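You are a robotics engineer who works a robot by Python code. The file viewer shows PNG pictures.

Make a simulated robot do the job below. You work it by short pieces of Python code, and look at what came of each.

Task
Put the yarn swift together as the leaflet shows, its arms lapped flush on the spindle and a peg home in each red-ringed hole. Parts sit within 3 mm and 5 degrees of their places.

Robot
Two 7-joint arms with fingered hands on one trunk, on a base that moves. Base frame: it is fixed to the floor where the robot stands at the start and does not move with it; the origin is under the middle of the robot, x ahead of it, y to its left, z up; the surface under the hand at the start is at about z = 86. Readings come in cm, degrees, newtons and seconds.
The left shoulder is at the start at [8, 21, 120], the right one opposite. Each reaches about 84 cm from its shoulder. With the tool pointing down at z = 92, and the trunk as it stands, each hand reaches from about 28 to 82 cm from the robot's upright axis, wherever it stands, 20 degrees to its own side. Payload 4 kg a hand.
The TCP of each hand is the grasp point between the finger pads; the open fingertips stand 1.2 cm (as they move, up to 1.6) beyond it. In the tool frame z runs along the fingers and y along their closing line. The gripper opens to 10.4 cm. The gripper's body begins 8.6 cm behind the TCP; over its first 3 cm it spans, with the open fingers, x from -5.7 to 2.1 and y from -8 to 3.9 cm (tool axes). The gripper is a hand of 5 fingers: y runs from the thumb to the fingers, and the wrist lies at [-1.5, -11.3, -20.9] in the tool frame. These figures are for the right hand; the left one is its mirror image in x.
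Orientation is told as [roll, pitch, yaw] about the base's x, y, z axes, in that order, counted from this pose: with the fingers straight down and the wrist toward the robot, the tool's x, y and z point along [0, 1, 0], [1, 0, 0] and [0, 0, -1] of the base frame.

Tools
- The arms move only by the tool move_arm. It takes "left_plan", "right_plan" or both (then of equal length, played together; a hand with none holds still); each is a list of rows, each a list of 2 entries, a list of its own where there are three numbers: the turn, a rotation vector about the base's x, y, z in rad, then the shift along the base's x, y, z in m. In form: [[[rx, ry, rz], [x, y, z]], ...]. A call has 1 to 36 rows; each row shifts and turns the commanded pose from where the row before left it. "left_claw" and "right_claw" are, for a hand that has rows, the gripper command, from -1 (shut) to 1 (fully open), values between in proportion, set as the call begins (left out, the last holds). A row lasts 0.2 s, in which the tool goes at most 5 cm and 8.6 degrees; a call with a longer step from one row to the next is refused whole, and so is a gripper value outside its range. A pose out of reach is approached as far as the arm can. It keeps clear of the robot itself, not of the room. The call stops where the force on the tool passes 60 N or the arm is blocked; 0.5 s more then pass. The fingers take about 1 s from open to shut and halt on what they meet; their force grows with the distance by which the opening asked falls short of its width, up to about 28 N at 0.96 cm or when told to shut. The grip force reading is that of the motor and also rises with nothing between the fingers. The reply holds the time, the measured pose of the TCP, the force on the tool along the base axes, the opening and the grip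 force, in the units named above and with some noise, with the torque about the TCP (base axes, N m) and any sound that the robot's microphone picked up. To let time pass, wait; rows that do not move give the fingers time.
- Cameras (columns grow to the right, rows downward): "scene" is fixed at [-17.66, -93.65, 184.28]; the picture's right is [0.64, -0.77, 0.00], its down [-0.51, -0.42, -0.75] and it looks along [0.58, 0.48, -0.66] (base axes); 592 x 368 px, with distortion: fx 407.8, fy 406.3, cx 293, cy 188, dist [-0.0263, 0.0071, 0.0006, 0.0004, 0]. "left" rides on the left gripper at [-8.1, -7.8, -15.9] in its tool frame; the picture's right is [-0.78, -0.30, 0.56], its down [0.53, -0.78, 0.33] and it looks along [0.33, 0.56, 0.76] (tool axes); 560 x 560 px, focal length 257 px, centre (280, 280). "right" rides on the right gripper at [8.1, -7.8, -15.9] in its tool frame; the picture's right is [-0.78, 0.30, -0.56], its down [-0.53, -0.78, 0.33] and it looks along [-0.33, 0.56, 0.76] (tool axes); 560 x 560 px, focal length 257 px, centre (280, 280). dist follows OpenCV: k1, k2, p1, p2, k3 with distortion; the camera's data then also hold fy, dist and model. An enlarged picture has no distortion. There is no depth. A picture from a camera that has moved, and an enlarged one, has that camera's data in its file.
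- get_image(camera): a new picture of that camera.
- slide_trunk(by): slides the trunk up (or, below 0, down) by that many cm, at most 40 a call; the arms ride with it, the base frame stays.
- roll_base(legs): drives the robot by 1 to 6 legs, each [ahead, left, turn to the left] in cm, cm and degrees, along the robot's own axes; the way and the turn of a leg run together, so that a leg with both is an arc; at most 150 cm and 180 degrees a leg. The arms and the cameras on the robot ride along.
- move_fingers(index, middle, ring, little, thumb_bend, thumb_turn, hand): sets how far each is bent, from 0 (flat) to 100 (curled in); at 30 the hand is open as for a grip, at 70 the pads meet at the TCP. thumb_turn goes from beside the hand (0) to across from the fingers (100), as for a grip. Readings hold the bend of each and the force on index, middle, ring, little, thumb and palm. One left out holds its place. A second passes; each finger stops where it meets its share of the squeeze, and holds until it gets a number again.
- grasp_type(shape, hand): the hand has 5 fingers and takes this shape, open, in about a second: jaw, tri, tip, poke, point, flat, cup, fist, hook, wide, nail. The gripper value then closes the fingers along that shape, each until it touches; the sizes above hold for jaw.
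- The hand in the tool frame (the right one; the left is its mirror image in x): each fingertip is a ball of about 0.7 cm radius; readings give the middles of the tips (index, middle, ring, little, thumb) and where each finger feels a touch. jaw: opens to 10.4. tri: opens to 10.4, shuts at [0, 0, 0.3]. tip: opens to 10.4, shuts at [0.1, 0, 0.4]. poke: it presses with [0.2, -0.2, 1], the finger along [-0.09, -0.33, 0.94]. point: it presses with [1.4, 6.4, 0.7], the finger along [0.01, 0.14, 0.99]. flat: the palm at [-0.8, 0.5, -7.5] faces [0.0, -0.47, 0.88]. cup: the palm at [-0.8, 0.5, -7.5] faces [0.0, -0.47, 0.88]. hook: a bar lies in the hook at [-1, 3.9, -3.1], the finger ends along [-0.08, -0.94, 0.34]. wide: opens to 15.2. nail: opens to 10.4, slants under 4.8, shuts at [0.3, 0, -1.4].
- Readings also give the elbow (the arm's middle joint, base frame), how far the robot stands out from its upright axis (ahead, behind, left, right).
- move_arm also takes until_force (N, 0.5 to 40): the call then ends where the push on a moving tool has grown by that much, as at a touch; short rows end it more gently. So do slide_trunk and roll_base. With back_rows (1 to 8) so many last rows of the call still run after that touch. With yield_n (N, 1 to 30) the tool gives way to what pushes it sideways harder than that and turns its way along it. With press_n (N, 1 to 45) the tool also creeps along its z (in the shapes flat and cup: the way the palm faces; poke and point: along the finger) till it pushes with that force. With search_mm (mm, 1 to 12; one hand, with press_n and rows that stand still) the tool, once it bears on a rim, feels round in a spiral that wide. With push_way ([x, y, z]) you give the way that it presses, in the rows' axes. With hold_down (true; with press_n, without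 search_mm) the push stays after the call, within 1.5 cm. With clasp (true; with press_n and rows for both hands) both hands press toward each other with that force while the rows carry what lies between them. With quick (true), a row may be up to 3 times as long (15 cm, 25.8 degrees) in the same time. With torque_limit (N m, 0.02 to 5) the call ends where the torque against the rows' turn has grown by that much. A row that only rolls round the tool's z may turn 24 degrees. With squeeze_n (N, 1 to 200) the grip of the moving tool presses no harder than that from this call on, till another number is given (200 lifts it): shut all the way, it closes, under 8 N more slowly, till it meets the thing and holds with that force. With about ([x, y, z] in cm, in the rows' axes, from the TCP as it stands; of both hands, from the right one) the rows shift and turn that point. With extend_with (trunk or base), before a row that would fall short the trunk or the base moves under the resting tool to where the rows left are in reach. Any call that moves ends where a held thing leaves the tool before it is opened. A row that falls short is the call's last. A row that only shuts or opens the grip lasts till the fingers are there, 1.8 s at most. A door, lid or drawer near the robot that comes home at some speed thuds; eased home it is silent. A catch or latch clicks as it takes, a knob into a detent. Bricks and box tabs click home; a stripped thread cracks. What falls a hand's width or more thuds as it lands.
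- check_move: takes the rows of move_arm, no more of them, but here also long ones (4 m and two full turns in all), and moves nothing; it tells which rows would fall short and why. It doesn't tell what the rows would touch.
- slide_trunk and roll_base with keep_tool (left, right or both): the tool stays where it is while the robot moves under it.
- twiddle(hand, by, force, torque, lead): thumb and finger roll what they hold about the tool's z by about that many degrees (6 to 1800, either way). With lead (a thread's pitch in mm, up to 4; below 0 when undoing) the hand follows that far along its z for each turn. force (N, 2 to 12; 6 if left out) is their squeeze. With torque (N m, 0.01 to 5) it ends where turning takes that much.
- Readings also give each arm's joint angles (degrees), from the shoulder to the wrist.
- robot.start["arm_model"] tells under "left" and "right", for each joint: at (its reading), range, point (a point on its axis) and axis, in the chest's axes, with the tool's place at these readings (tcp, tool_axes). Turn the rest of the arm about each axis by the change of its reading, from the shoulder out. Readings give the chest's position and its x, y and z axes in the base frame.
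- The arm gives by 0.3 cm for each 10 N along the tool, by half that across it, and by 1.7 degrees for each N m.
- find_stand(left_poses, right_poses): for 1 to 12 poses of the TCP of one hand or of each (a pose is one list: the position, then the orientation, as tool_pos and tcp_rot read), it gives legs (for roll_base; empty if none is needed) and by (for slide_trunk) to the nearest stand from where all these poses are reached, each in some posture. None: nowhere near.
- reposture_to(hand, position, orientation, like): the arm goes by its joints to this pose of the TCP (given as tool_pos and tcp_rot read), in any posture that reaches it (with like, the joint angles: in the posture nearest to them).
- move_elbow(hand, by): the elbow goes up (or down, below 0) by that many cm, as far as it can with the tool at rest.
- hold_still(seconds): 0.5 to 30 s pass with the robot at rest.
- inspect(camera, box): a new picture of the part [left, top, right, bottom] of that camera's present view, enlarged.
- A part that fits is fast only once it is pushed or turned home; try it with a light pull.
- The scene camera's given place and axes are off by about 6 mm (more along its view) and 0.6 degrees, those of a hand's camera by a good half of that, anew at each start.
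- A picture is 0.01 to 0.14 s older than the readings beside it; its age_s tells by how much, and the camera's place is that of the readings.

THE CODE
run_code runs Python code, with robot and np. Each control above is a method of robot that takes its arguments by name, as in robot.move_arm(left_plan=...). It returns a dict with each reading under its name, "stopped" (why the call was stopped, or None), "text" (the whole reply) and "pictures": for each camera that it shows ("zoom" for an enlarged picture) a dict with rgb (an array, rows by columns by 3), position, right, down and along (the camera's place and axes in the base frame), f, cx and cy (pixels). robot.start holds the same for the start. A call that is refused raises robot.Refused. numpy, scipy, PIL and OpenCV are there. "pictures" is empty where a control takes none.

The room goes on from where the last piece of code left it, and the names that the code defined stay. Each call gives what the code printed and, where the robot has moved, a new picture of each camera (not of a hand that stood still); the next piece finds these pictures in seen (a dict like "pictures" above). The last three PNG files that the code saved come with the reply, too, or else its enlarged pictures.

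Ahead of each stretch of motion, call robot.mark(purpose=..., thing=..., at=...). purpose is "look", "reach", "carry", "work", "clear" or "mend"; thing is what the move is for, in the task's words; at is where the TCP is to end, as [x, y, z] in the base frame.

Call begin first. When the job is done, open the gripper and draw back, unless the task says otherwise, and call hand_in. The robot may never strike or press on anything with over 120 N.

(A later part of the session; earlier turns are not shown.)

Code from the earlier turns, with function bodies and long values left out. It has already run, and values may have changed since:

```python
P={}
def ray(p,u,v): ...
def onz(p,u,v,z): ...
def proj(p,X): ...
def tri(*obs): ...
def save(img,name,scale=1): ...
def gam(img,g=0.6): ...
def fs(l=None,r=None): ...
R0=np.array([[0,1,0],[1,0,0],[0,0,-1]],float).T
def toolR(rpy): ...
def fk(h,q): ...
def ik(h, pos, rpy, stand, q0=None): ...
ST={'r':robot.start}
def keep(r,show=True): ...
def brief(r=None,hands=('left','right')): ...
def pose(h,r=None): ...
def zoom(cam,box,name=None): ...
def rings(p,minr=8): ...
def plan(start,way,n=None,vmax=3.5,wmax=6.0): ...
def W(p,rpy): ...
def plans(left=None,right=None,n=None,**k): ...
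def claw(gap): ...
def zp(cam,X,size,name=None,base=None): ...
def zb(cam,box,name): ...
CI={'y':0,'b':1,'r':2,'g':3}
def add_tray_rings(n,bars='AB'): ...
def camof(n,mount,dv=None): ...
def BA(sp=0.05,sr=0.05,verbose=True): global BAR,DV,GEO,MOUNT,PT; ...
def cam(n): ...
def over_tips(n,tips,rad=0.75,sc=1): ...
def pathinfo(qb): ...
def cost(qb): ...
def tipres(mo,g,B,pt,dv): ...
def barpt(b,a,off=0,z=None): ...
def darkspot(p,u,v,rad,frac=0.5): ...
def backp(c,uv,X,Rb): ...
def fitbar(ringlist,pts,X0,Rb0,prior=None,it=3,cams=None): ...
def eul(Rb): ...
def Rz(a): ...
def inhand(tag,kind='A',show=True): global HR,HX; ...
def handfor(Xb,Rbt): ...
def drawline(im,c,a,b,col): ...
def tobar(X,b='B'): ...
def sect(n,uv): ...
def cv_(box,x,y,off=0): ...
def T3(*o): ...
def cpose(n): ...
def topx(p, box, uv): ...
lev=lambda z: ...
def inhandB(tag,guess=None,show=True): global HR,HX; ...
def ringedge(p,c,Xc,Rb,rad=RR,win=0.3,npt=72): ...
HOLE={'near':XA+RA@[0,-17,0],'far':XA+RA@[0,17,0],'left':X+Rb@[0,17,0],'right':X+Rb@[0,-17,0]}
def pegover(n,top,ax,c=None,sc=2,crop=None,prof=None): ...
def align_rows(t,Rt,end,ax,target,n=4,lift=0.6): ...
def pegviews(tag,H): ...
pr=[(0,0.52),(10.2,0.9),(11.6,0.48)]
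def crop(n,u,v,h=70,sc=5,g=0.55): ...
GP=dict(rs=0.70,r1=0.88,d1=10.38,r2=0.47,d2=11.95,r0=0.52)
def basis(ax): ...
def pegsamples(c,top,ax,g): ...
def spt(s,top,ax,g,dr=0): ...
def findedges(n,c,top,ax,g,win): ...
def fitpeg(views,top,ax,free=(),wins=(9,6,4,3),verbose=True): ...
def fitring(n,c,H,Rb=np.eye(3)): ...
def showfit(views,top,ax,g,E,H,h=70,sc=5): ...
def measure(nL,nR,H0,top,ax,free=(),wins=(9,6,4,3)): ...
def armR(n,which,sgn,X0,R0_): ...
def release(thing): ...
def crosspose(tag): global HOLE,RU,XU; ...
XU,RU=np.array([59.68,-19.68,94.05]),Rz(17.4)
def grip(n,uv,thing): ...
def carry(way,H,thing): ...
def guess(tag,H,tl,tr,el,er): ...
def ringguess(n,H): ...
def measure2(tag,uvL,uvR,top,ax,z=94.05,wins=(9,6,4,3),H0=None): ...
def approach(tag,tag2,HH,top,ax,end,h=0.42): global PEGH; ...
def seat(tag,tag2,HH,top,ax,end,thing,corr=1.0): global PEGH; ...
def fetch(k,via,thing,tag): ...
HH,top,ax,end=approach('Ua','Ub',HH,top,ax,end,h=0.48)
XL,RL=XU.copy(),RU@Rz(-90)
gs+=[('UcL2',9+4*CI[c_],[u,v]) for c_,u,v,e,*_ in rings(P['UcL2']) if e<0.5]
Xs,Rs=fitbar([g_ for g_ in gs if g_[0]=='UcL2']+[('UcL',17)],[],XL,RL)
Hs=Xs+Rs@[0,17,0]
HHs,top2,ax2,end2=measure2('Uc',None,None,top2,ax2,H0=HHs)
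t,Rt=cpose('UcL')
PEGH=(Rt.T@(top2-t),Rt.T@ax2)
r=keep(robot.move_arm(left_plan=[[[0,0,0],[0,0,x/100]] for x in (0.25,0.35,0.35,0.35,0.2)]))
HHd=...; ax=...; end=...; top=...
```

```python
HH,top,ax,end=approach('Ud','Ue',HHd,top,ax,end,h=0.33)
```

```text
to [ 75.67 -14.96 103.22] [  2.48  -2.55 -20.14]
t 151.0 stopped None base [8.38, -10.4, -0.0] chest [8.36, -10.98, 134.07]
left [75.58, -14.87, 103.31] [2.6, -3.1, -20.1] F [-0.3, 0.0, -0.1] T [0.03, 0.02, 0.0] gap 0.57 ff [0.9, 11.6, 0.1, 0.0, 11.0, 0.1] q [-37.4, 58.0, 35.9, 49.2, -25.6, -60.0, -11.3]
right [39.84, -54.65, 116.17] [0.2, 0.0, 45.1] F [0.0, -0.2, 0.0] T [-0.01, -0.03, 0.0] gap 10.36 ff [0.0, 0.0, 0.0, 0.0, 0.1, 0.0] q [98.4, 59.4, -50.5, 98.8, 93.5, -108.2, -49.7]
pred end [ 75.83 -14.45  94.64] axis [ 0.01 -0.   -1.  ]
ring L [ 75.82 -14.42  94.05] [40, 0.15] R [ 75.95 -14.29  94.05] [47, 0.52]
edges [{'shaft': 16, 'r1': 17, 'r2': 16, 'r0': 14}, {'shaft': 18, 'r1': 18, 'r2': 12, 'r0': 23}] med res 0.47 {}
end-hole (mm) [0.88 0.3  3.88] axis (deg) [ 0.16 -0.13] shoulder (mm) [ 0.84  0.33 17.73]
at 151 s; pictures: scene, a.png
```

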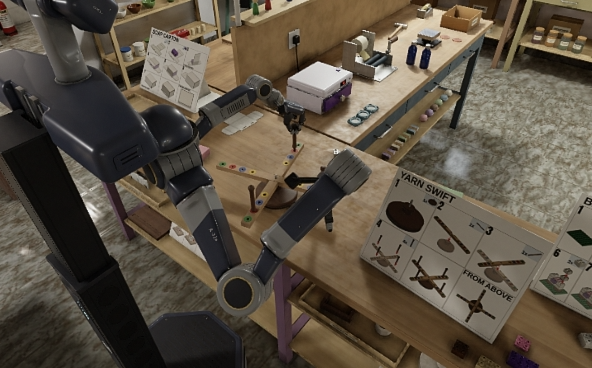

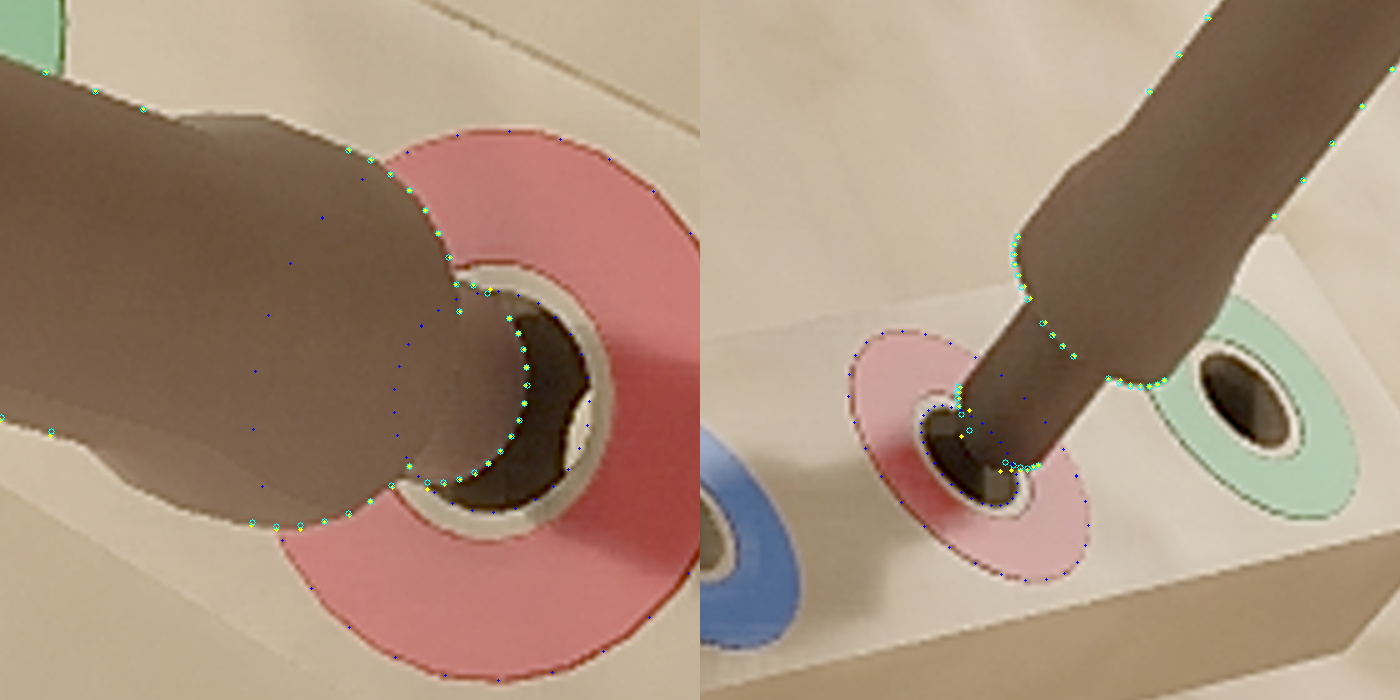

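```python
def nudge(tag,tag2,HH,top,ax,end,h,bias=(0,0),n=3):
    global PEGH
    t,Rt=cpose(tag+'L');PEGH=(Rt.T@(top-t),Rt.T@ax)
    dv=HH[0]+[bias[0],bias[1],h]-end;print('step (mm)',dv*10)
    rows=[[[0,0,0],[dv[0]/100,dv[1]/100,0]]]+[[[0,0,0],[0,0,dv[2]/100/(n-1)]]]*(n-1)
    keep(robot.move_arm(left_plan=rows))
    top,ax=pegviews(tag2,HH[1])
    return measure2(tag2,None,None,top,ax,H0=HH,wins=(9,6,4,3))
robot.mark(purpose="carry",thing="third peg into the far red-ringed hole",at=(pose('left')[0]-[0.1,0,1.8]).tolist())
HH,top,ax,end=nudge('Ue','Uf',HH,top,ax,end,h=0.15,bias=(-0.02,-0.005))
```

```text
step (mm) [-1.08 -0.35 -2.38]
t 152.0 stopped None base [8.38, -10.4, -0.0] chest [8.37, -10.98, 134.07]
left [75.5, -14.86, 103.04] [2.7, -3.1, -20.0] F [0.2, 0.1, -0.7] T [-0.02, 0.0, -0.01] gap 0.56 ff [1.1, 12.1, 0.0, 0.0, 11.2, 0.1] q [-37.4, 57.8, 35.9, 49.2, -25.5, -59.7, -11.2]
right [39.85, -54.65, 116.16] [0.2, 0.0, 45.1] F [-0.5, -0.6, 0.2] T [0.02, 0.01, 0.03] gap 10.36 ff [0.0, 0.0, 0.0, 0.1, 0.0, 0.1] q [98.4, 59.4, -50.5, 98.8, 93.5, -108.2, -49.7]
pred end [ 75.92 -14.54  94.23] axis [ 0.  0. -1.]
ring L [ 75.88 -14.55  94.05] [40, 0.14] R [ 75.94 -14.29  94.05] [48, 0.46]
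edges [{'shaft': 16, 'r1': 17, 'r2': 17, 'r0': 14}, {'shaft': 18, 'r1': 18, 'r2': 14, 'r0': 21}] med res 0.43 {}
end-hole (mm) [ 0.68 -0.44  1.48] axis (deg) [ 0.62 -0.21] shoulder (mm) [ 0.53 -0.39 15.33]
at 152 s; pictures: scene, a.png
```

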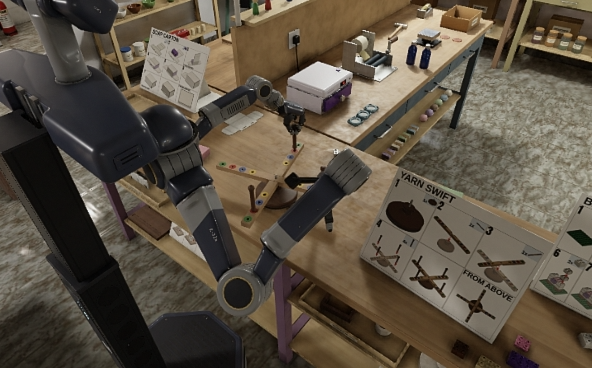

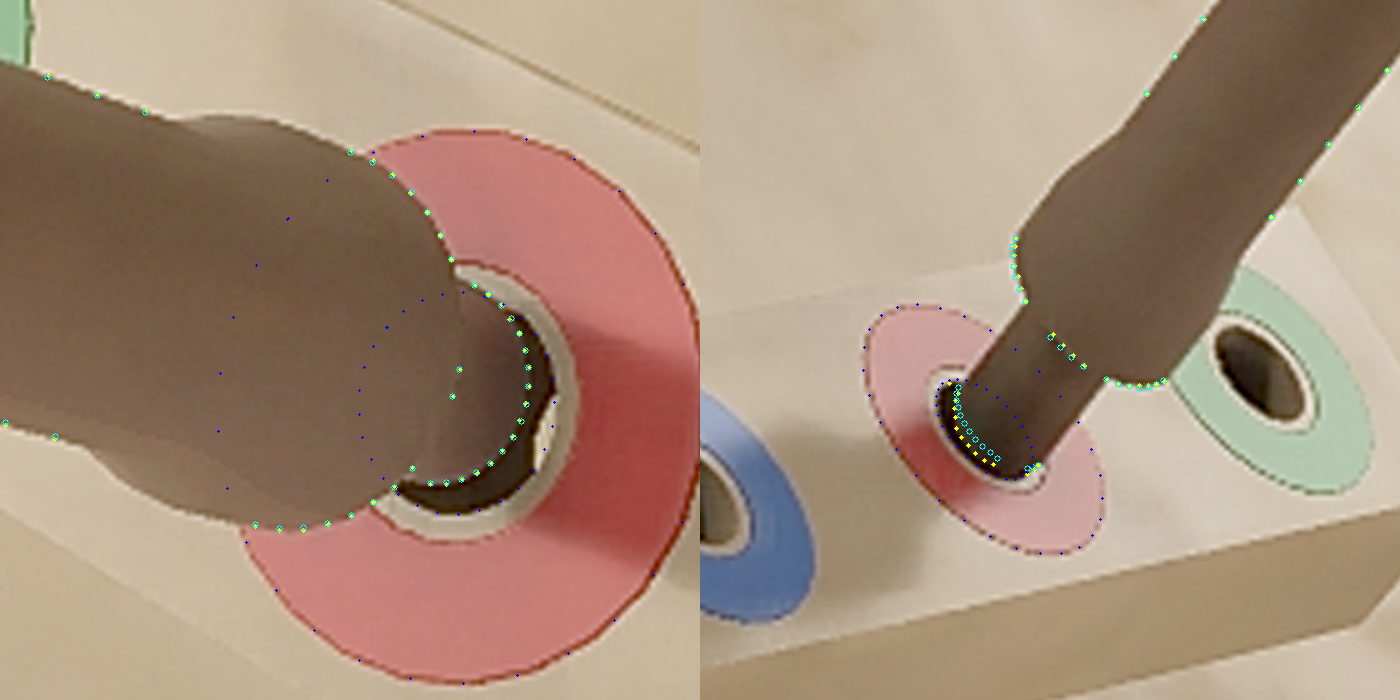

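```python
HH3,top,ax,end=nudge('Uf','Ug',HH,top,ax,end,h=-0.25,bias=(-0.025,0),n=4)
```

```text
step (mm) [-0.93  0.44 -3.98]
t 153.0 stopped None base [8.38, -10.4, -0.0] chest [8.37, -10.98, 134.07]
left [75.35, -14.87, 102.79] [2.7, -3.0, -20.1] F [0.4, 0.1, -0.1] T [-0.02, -0.01, 0.02] gap 0.54 ff [1.1, 11.5, 0.1, 0.0, 10.6, 0.0] q [-37.5, 57.3, 36.0, 49.4, -25.3, -59.4, -11.2]
right [39.84, -54.64, 116.16] [0.2, 0.0, 45.1] F [-0.5, -0.8, 0.2] T [-0.01, -0.01, 0.01] gap 10.36 ff [0.0, 0.0, 0.0, 0.1, 0.0, 0.0] q [98.4, 59.4, -50.5, 98.8, 93.5, -108.2, -49.7]
pred end [ 75.92 -14.57  93.7 ] axis [ 0.01 -0.01 -1.  ]
ring L [ 75.91 -14.59  94.05] [37, 0.14] R [ 75.96 -14.29  94.05] [47, 0.65]
edges [{'shaft': 16, 'r1': 21, 'r2': 17, 'r0': 14}, {'shaft': 18, 'r1': 21, 'r2': 8, 'r0': 24}] med res 0.47 {}
end-hole (mm) [-0.36  0.03 -2.22] axis (deg) [1.08 0.02] shoulder (mm) [-0.63  0.02 11.62]
at 153 s; pictures: scene, left, a.png
```

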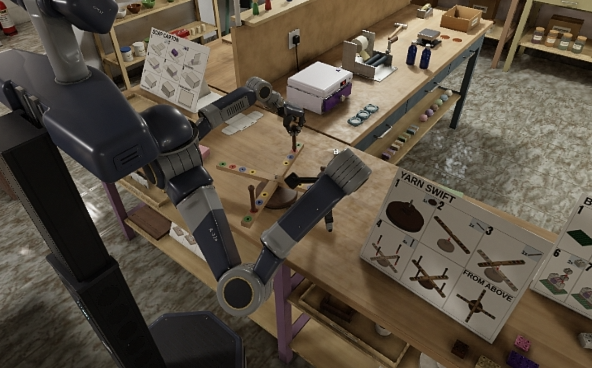

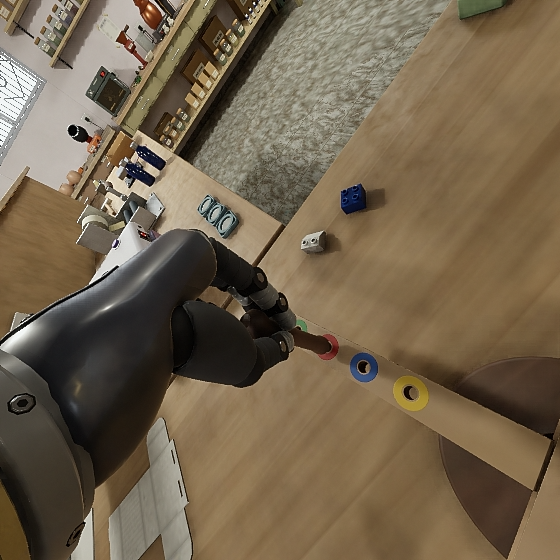

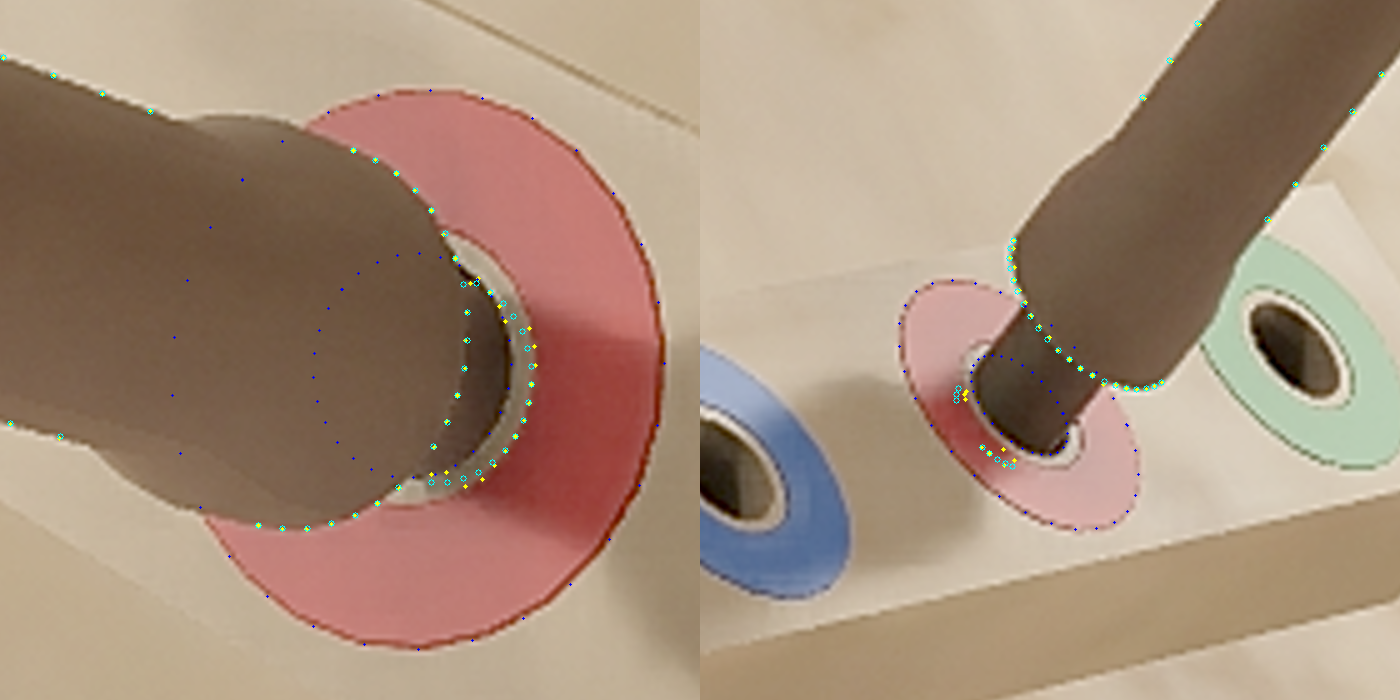

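```python
t,Rt=cpose('UgL');PEGH=(Rt.T@(top-t),Rt.T@ax)
rows=[[[0,0,0],[0.0002,0,-x/100]] for x in (0.15,0.25,0.3,0.3,0.2)]
r=keep(robot.move_arm(left_plan=rows,until_force=3.5))
top,ax=pegviews('Uh',HH[1])
_=measure2('Uh',None,None,top,ax,H0=HH3,wins=(8,5,3))
```

```text
t 154.5 stopped None base [8.38, -10.4, -0.0] chest [8.35, -10.98, 134.07]
left [75.42, -14.92, 101.42] [2.7, -3.1, -20.3] F [0.4, 0.3, 0.8] T [0.02, -0.02, 0.03] gap 0.54 ff [1.0, 11.0, 0.0, 0.0, 10.5, 0.0] q [-37.2, 56.5, 35.9, 48.0, -25.1, -57.6, -10.9]
right [39.83, -54.65, 116.17] [0.2, 0.0, 45.1] F [0.4, 0.0, -0.8] T [-0.02, 0.02, -0.02] gap 10.36 ff [0.0, 0.0, 0.1, 0.1, 0.0, 0.0] q [98.4, 59.4, -50.5, 98.8, 93.5, -108.2, -49.7]
pred end [ 75.83 -14.56  92.79] axis [ 0.02  0.   -1.  ]
ring L [ 75.85 -14.52  94.05] [26, 0.19] R [ 75.9  -14.36  94.05] [13, 1.94]
edges [{'shaft': 16, 'r1': 21, 'r2': 11, 'r0': 14}, {'shaft': 18, 'r1': 21, 'r2': 2, 'r0': 23}] med res 0.48 {}
end-hole (mm) [  0.    -0.35 -14.02] axis (deg) [ 0.87 -0.19] shoulder (mm) [-0.21 -0.3  -0.17]
at 155 s; pictures: scene, left, a.png
```

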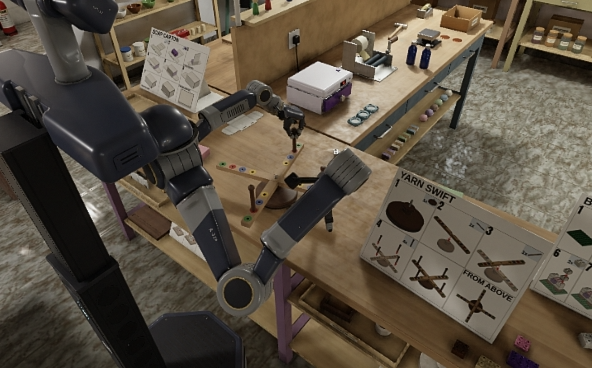

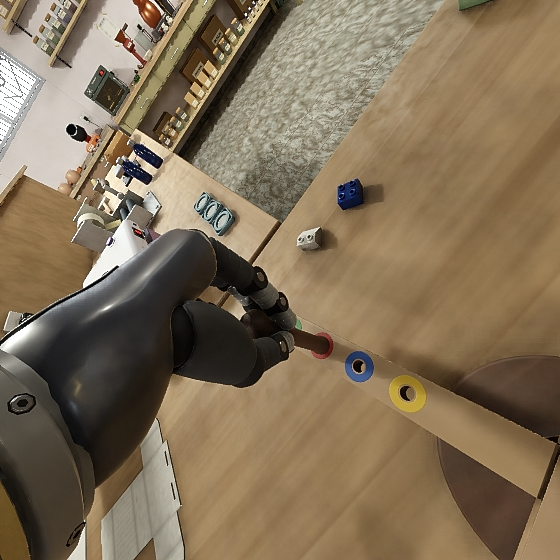

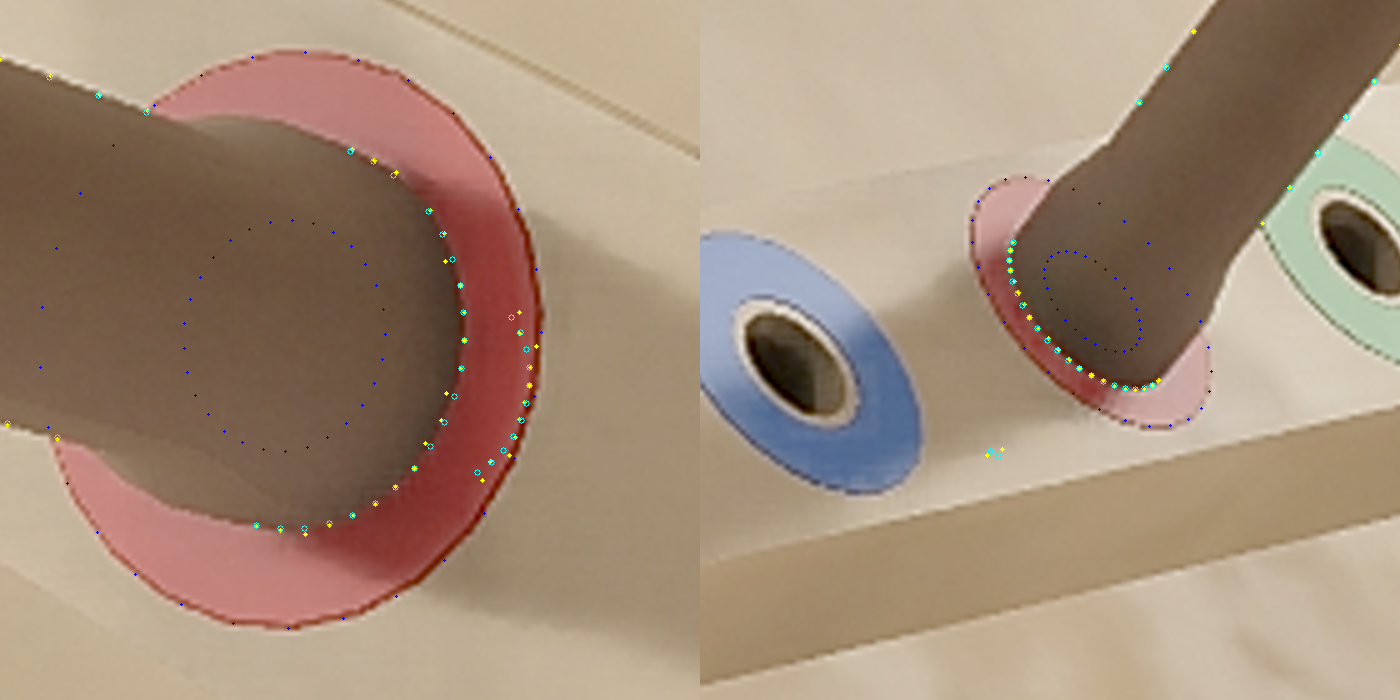

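```python
release("third peg in its hole");brief()
if fetch(1,[W([71,3,108.5],[0,0,-5]),W([60,30,106.5],[0,0,25])],"last peg in the block",'Lz4'):
    crosspose('C3')
    cr=robot.get_image(camera='right')['pictures'];zp('right',XU+[0,0,4],200,'C3c',base=cr)
    save(np.hstack([gam(P[n]['rgb']) for n in ('Lz4','C3c')]),'a.png')
```

```text
t 156.3 stopped None base [8.38, -10.4, -0.0] chest [8.36, -10.98, 134.07]
left [75.43, -14.93, 101.4] [2.7, -3.1, -20.3] F [0.1, 0.2, -0.2] T [0.03, -0.02, 0.01] gap 5.19 ff [0.0, 0.1, 0.0, 0.1, 0.1, 0.0] q [-37.2, 56.5, 35.9, 47.9, -25.1, -57.5, -10.9]
right [39.84, -54.65, 116.16] [0.2, 0.0, 45.1] F [-0.1, 0.0, 1.0] T [-0.02, -0.02, -0.01] gap 10.36 ff [0.1, 0.1, 0.1, 0.0, 0.0, 0.1] q [98.4, 59.4, -50.5, 98.8, 93.5, -108.2, -49.7]
24 every row is in reach
left fingertips at the last pose, as now bent (base frame): [[54.4, 54.3, 102.6], [53.1, 55.6, 102.6], [49.2, 54.0, 108.7], [48.3, 54.6, 109.2], [49.0, 50.2, 102.8]]
t 162.3 stopped None base [8.38, -10.4, -0.0] chest [8.21, -10.68, 134.09]
left [51.49, 52.55, 103.16] [-0.2, 0.4, 45.1] F [-1.5, -0.5, 0.5] T [0.02, 0.0, -0.01] gap 5.25 ff [0.1, 0.0, 0.0, 0.0, 0.0, 0.1] q [22.0, 52.6, 57.1, 75.0, -23.2, -74.6, -34.0]
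right [39.89, -54.59, 116.1] [0.2, 0.0, 45.1] F [0.0, -0.1, 0.6] T [0.01, 0.0, 0.02] gap 10.36 ff [0.0, 0.1, 0.0, 0.0, 0.1, 0.1] q [98.3, 59.5, -50.4, 98.5, 93.6, -108.2, -49.8]
[38.01, 17.31, 114.96]
[186.7  263.99]
n [72, 72, 72, 72] rms 0.35 dr -0.011 sd [0.03 0.03 0.03 0.06 0.16 0.06] pts []
upper [ 59.66 -19.51  94.06] [ 0.26 -0.07 17.46]
{'near': array([ 43.44, -24.61,  94.04]), 'far': array([ 75.87, -14.41,  94.08]), 'left': array([54.56, -3.3 , 94.13]), 'right': array([ 64.76, -35.73,  93.98])}
at 162 s; pictures: scene, left, a.png
```

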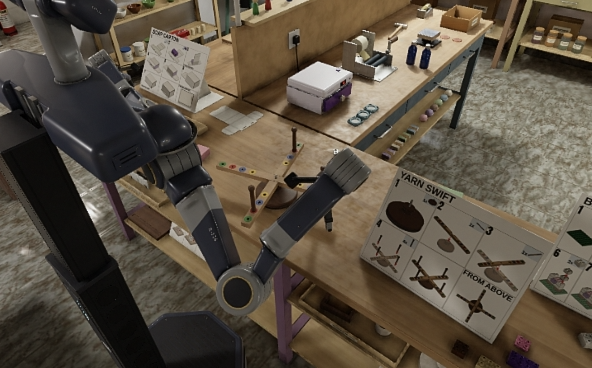

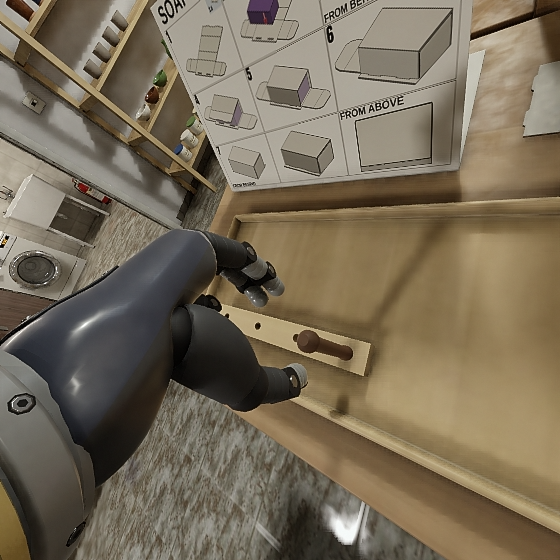

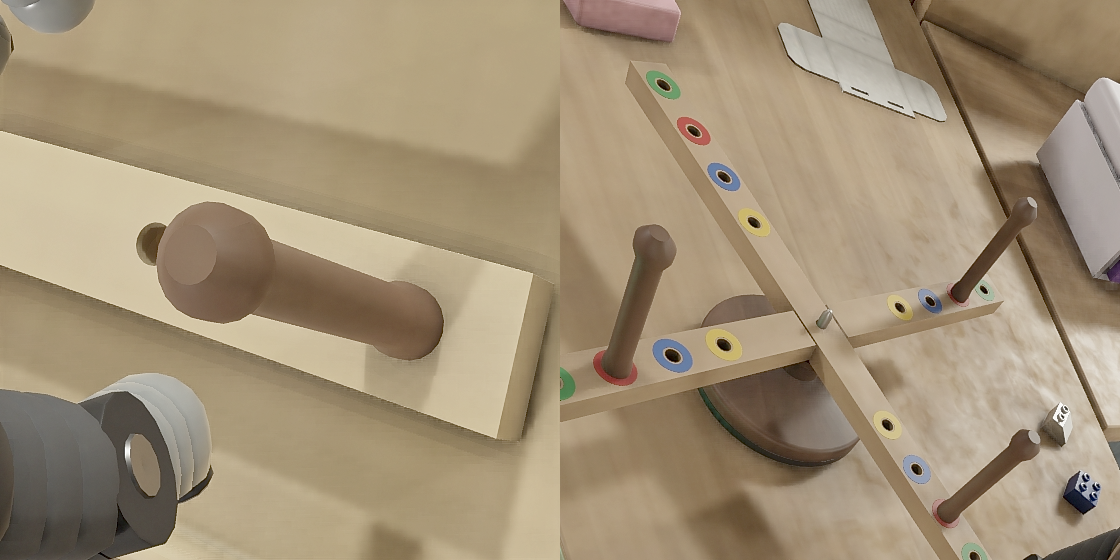

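```python
def grip(n,uv,thing):
    top=onz(cam(n),*uv,99.0);t,Rt=cpose(n);G=np.array([top[0],top[1],96.1])+Rz(45)@[-0.05,0.05,0];print('top',top,'G',G)
    keep(robot.move_arm(left_plan=plan((t,Rt),[W(G+[0,0,3.5],[0,0,45]),W(G,[0,0,45])],n=5)),False)
    r=keep(robot.move_arm(left_plan=[[[0,0,0],[0,0,0]]],left_claw=-1,squeeze_n=12));print(r.get('left_touch'))
    tc=r.get('left_touch');return tc is not None and tc[4] is not None and (tc[0] is not None or tc[1] is not None)
H=HOLE['left']+[0,-0.25,0]
if grip('Lz4',(190.5,254),'last peg'):
    ok=carry([W([52,45,107],[0,0,35]),W([54,8,106],[0,0,-22]),W([H[0],H[1],104.8],[0,0,-35])],H,"last peg to the left red-ringed hole")
    if ok:
        top,ax=pegviews('Va',H)
        save(np.hstack([gam(P['VaL']['rgb']),gam(P['VaR']['rgb'])]),'a.png')
```

```text
top [51.28 52.52 99.  ] G [51.21 52.52 96.1 ]
t 166.3 stopped None base [8.38, -10.4, -0.0] chest [8.46, -10.89, 134.2]
left [50.98, 52.5, 96.03] [0.2, 0.0, 45.2] F [0.0, -0.2, -0.1] T [0.03, -0.03, -0.03] gap 0.44 ff [5.9, 7.6, 0.0, 0.0, 11.3, 0.1] q [21.4, 46.0, 60.3, 69.9, -18.6, -64.1, -35.2]
right [39.88, -54.58, 116.1] [0.2, 0.0, 45.1] F [0.1, 0.5, 0.3] T [-0.04, 0.0, 0.0] gap 10.36 ff [0.0, 0.1, 0.0, 0.0, 0.1, 0.1] q [98.4, 59.3, -50.6, 98.5, 93.4, -108.1, -50.0]
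[[-0.43, 0.55, 0.43], [0.51, 0.6, 0.63], None, None, [-0.04, -0.65, 0.31]]
21 every row is in reach
left fingertips at the last pose, as now bent (base frame): [[54.7, -4.7, 104.5], [55.9, -3.3, 104.5], [55.5, -1.0, 110.9], [56.0, 0.0, 111.5], [53.7, -2.8, 104.6]]
t 171.5 stopped None base [8.38, -10.4, -0.0] chest [8.27, -10.95, 134.19]
left [54.69, -3.49, 104.92] [-0.1, -0.3, -35.3] F [0.2, -0.6, -0.5] T [0.02, -0.01, 0.02] gap 0.48 ff [6.3, 7.0, 0.0, 0.0, 11.4, 0.0] q [-49.5, 27.5, 47.7, 108.9, 0.9, -96.5, -35.3]
right [39.98, -54.55, 116.03] [0.2, -0.1, 45.1] F [1.0, 0.1, -0.3] T [0.01, 0.0, 0.0] gap 10.36 ff [0.1, 0.0, 0.0, 0.0, 0.0, 0.0] q [98.3, 59.4, -50.5, 98.6, 93.4, -108.1, -49.8]
[[-0.61, 0.54, 0.41], [0.47, 0.42, 0.41], None, None, [0.04, -0.6, 0.28]] [23.27, 0.09, 106.84]
pred end [54.45 -3.54 96.13] axis [-0.05 -0.02 -1.  ]
at 172 s; pictures: scene, left, a.png
```

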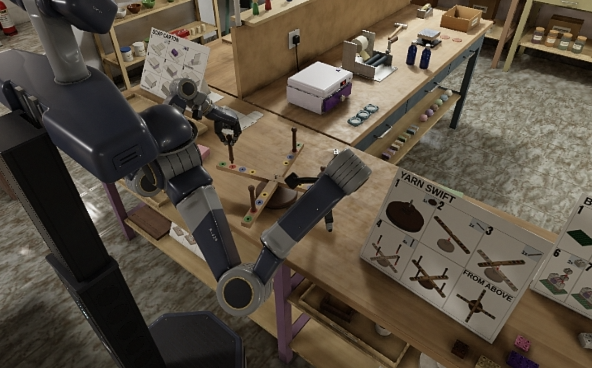

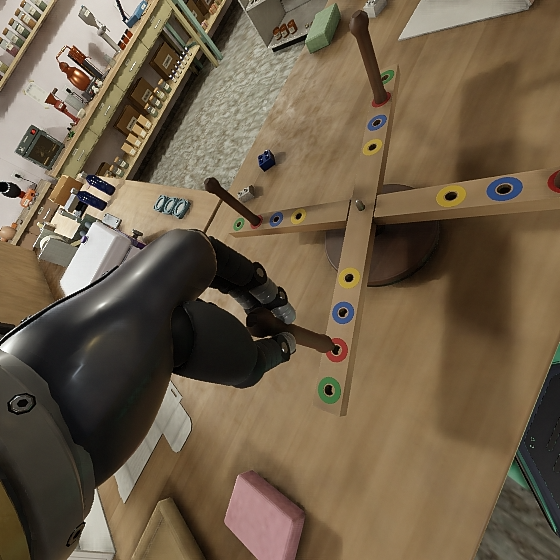

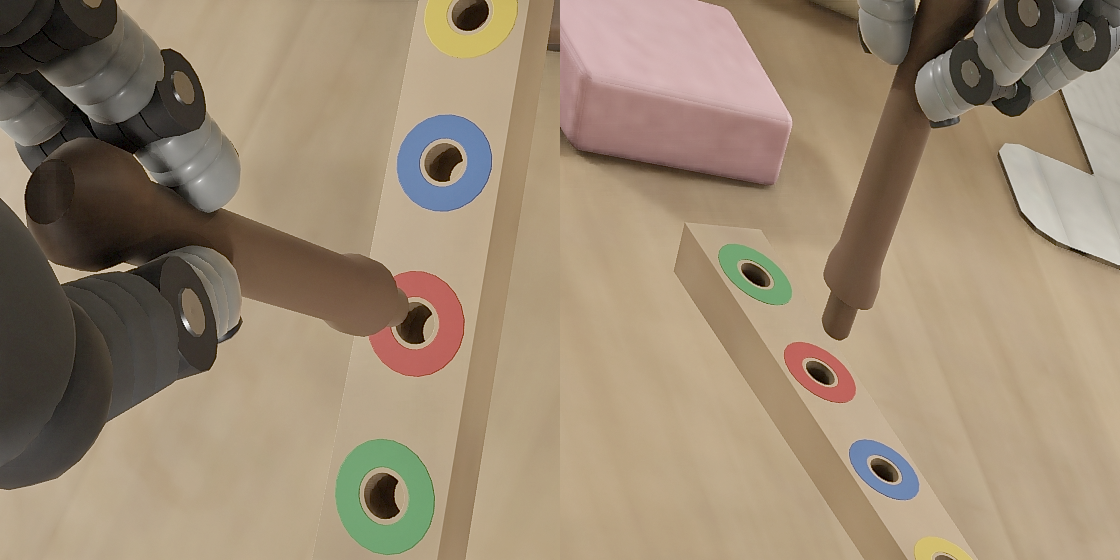

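```python
HH=(onz(cam('VaL'),416,323,94.05),onz(cam('VaR'),260,372,94.05))
cL,cR=cam('VaL'),cam('VaR');HL=fitring('VaL',cL,HH[0])[0];HR_=fitring('VaR',cR,HH[1])[0];cR=dict(cR,position=cR['position']+HL-HR_)
end,e=tri((cL,388,306),(cR,277,328));print(end,e)
top=onz(cL,49,192,end[2]+GP['d2']);ax=(end-top)/np.linalg.norm(end-top);print(top,ax)
HH,top,ax,end=measure2('Va',None,None,top,ax,H0=HH,wins=(12,8,5,3))
```

```text
[54.44 -3.76 95.9 ] [0.02 0.02]
[ 54.7   -3.63 107.74] [-0.02 -0.01 -1.  ]
ring L [54.46 -3.58 94.05] [57, 0.17] R [54.48 -3.22 94.05] [72, 0.15]
edges [{'shaft': 17, 'r1': 17, 'r2': 14, 'r0': 21}, {'shaft': 18, 'r1': 19, 'r2': 11, 'r0': 0}] med res 0.36 {}
end-hole (mm) [-1.03 -2.05 19.1 ] axis (deg) [-1.52 -0.62] shoulder (mm) [-0.66 -1.9  32.94]
at 172 s; pictures: a.png
```

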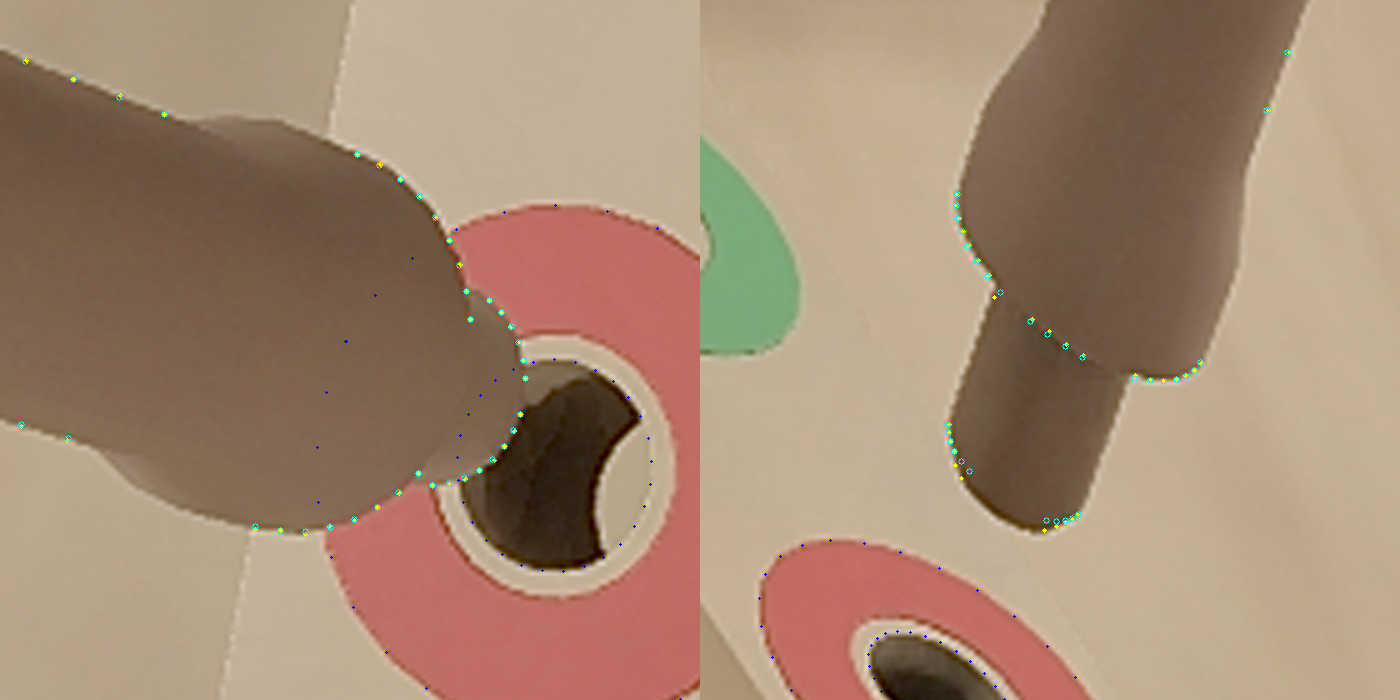

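```python
HH,top,ax,end=approach('Va','Vb',HH,top,ax,end,h=0.36)
```

```text
to [ 54.46  -3.55 103.36] [  1.28  -1.32 -35.32]
t 172.6 stopped None base [8.38, -10.4, -0.0] chest [8.26, -10.93, 134.19]
left [54.43, -3.26, 103.31] [1.1, -1.0, -35.2] F [0.7, -0.3, -0.2] T [-0.02, 0.0, -0.03] gap 0.47 ff [6.1, 7.2, 0.0, 0.0, 11.2, 0.1] q [-51.2, 23.5, 48.5, 109.2, 2.8, -92.4, -34.7]
right [39.97, -54.54, 116.04] [0.2, 0.0, 45.1] F [-0.3, -0.2, -0.2] T [0.04, 0.0, 0.03] gap 10.36 ff [0.0, 0.0, 0.1, 0.0, 0.0, 0.1] q [98.3, 59.4, -50.6, 98.6, 93.4, -108.1, -49.8]
pred end [54.4  -3.38 94.46] axis [-0.01  0.   -1.  ]
ring L [54.53 -3.51 94.05] [36, 0.15] R [54.48 -3.22 94.05] [59, 0.26]
edges [{'shaft': 17, 'r1': 18, 'r2': 15, 'r0': 22}, {'shaft': 18, 'r1': 19, 'r2': 11, 'r0': 7}] med res 0.32 {}
end-hole (mm) [-1.3   1.36  3.52] axis (deg) [-0.35  0.05] shoulder (mm) [-1.21  1.35 17.37]
at 173 s; pictures: scene, left, a.png
```

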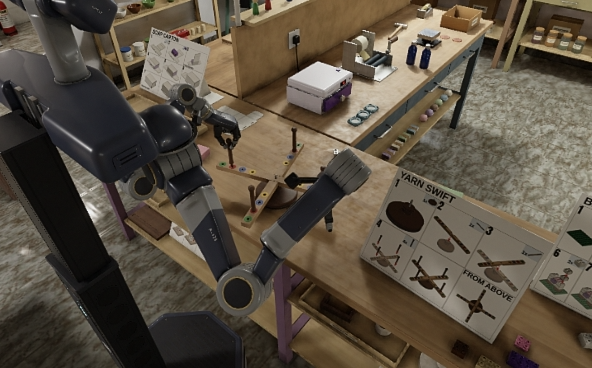

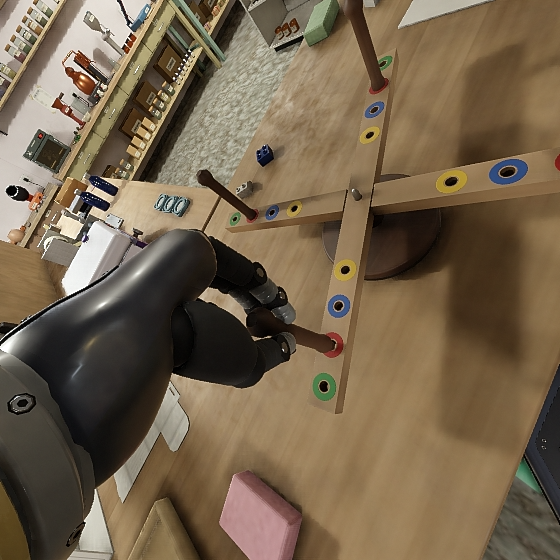

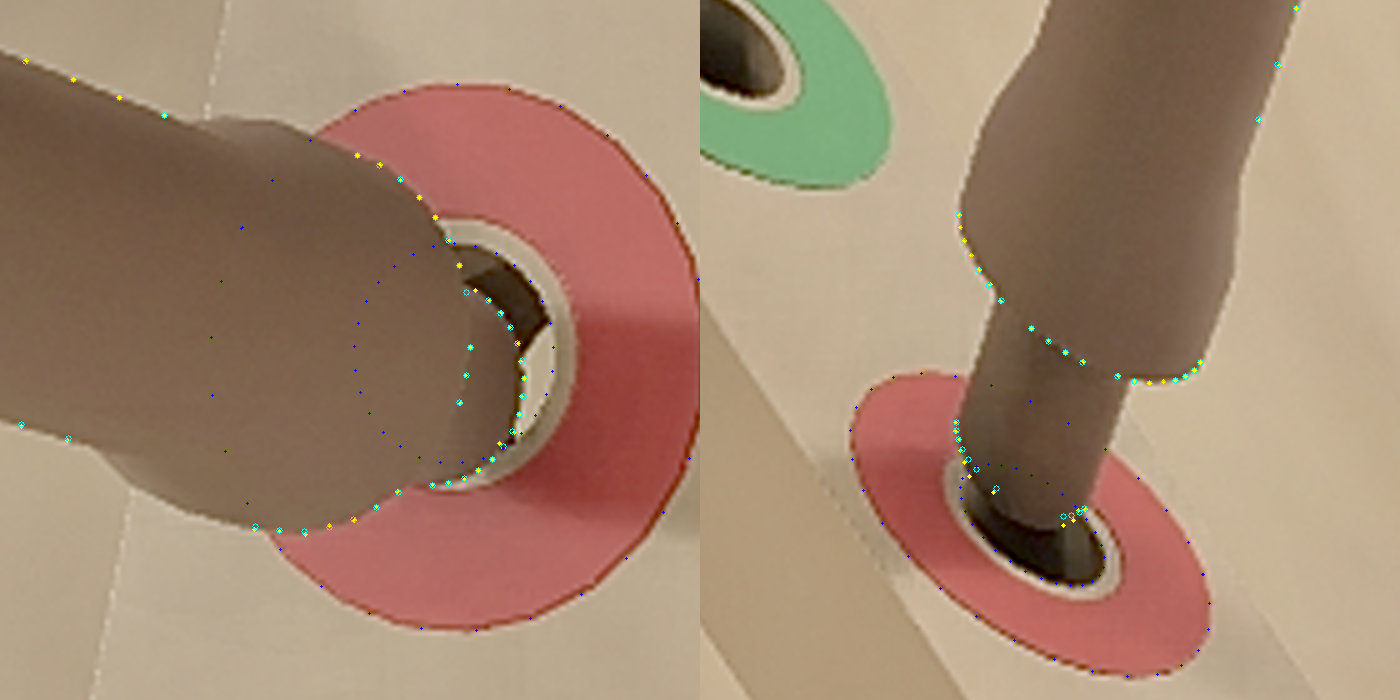

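```python
robot.mark(purpose="carry",thing="last peg into the left red-ringed hole",at=(pose('left')[0]+[0.13,-0.13,-1.75]).tolist())
HH,top,ax,end=nudge('Vb','Vc',HH,top,ax,end,h=0.15)
```

```text
step (mm) [ 1.3  -1.36 -2.02]
t 173.4 stopped None base [8.38, -10.4, -0.0] chest [8.27, -10.94, 134.19]
left [54.71, -3.44, 103.13] [1.1, -0.9, -35.2] F [-0.7, 0.4, -0.4] T [-0.02, 0.0, -0.02] gap 0.39 ff [5.5, 6.9, 0.1, 0.1, 11.0, 0.0] q [-51.3, 23.5, 48.3, 108.7, 2.6, -91.9, -34.4]
right [39.98, -54.54, 116.04] [0.2, 0.0, 45.1] F [0.5, 0.5, 0.1] T [-0.03, 0.0, 0.03] gap 10.36 ff [0.0, 0.0, 0.0, 0.1, 0.0, 0.1] q [98.3, 59.4, -50.5, 98.6, 93.4, -108.1, -49.8]
pred end [54.49 -3.66 94.23] axis [-0.01  0.   -1.  ]
ring L [54.49 -3.58 94.05] [38, 0.14] R [54.48 -3.22 94.05] [56, 0.19]
edges [{'shaft': 17, 'r1': 21, 'r2': 15, 'r0': 21}, {'shaft': 18, 'r1': 19, 'r2': 15, 'r0': 15}] med res 0.41 {}
end-hole (mm) [ 0.79 -1.03  1.35] axis (deg) [ 0.2  -0.09] shoulder (mm) [ 0.74 -1.01 15.2 ]
at 173 s; pictures: scene, a.png
```

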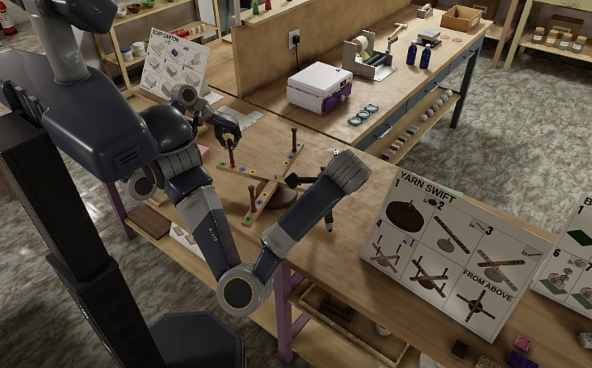

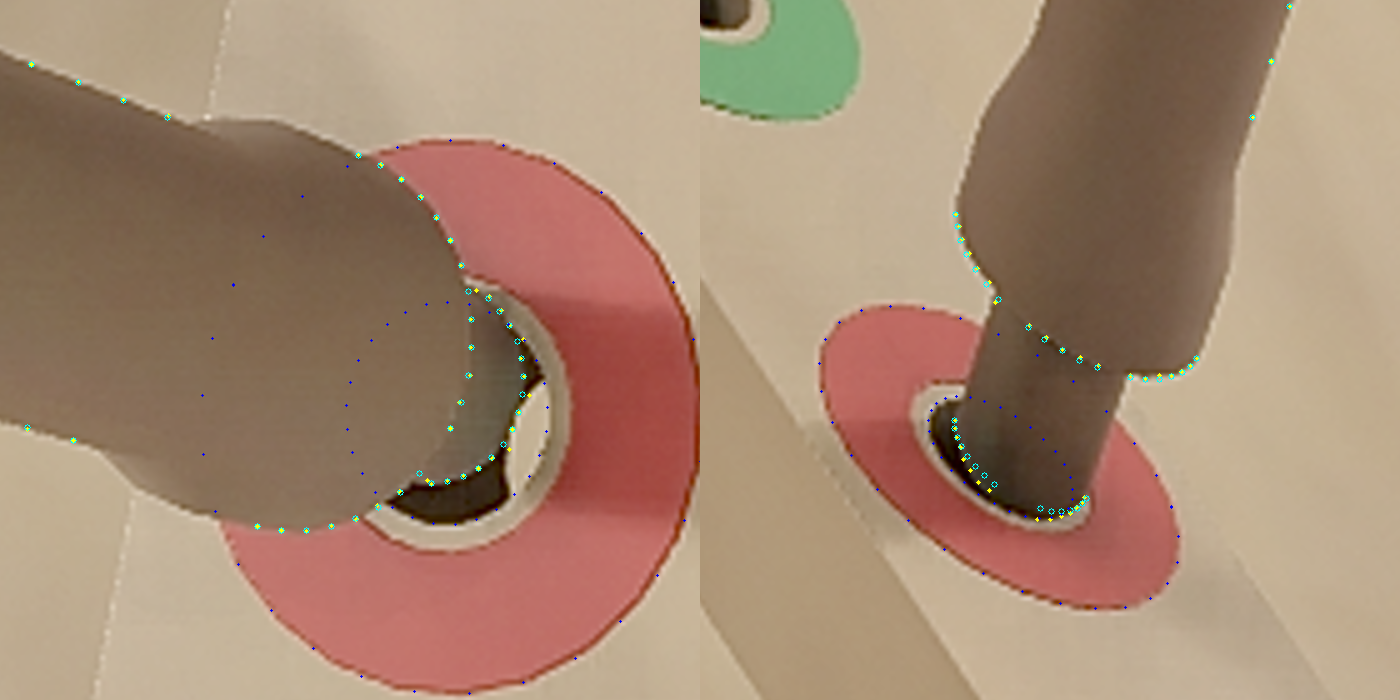

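```python
HH3,top,ax,end=nudge('Vc','Vd',HH,top,ax,end,h=-0.25,bias=(0.015,-0.02),n=4)
```

```text
step (mm) [-0.64  0.83 -3.85]
t 174.4 stopped None base [8.38, -10.4, -0.0] chest [8.27, -10.94, 134.19]
left [54.59, -3.25, 102.88] [1.1, -0.9, -35.2] F [-0.7, 0.2, -0.1] T [0.02, 0.04, 0.07] gap 0.38 ff [5.7, 6.9, 0.0, 0.0, 11.0, 0.1] q [-51.4, 22.8, 48.5, 108.5, 3.1, -91.2, -34.4]
right [39.98, -54.55, 116.03] [0.2, 0.0, 45.1] F [-0.5, 0.1, 0.5] T [-0.01, 0.0, -0.04] gap 10.36 ff [0.1, 0.0, 0.0, 0.0, 0.0, 0.0] q [98.3, 59.4, -50.6, 98.6, 93.4, -108.1, -49.8]
pred end [54.62 -3.55 93.93] axis [ 0.01 -0.   -1.  ]
ring L [54.57 -3.55 94.05] [36, 0.13] R [54.48 -3.23 94.05] [60, 0.23]
edges [{'shaft': 17, 'r1': 21, 'r2': 15, 'r0': 23}, {'shaft': 18, 'r1': 20, 'r2': 12, 'r0': 19}] med res 0.57 {}
end-hole (mm) [ 0.49 -0.11 -2.12] axis (deg) [ 0.06 -0.18] shoulder (mm) [ 0.47 -0.06 11.73]
at 174 s; pictures: scene, left, a.png
```

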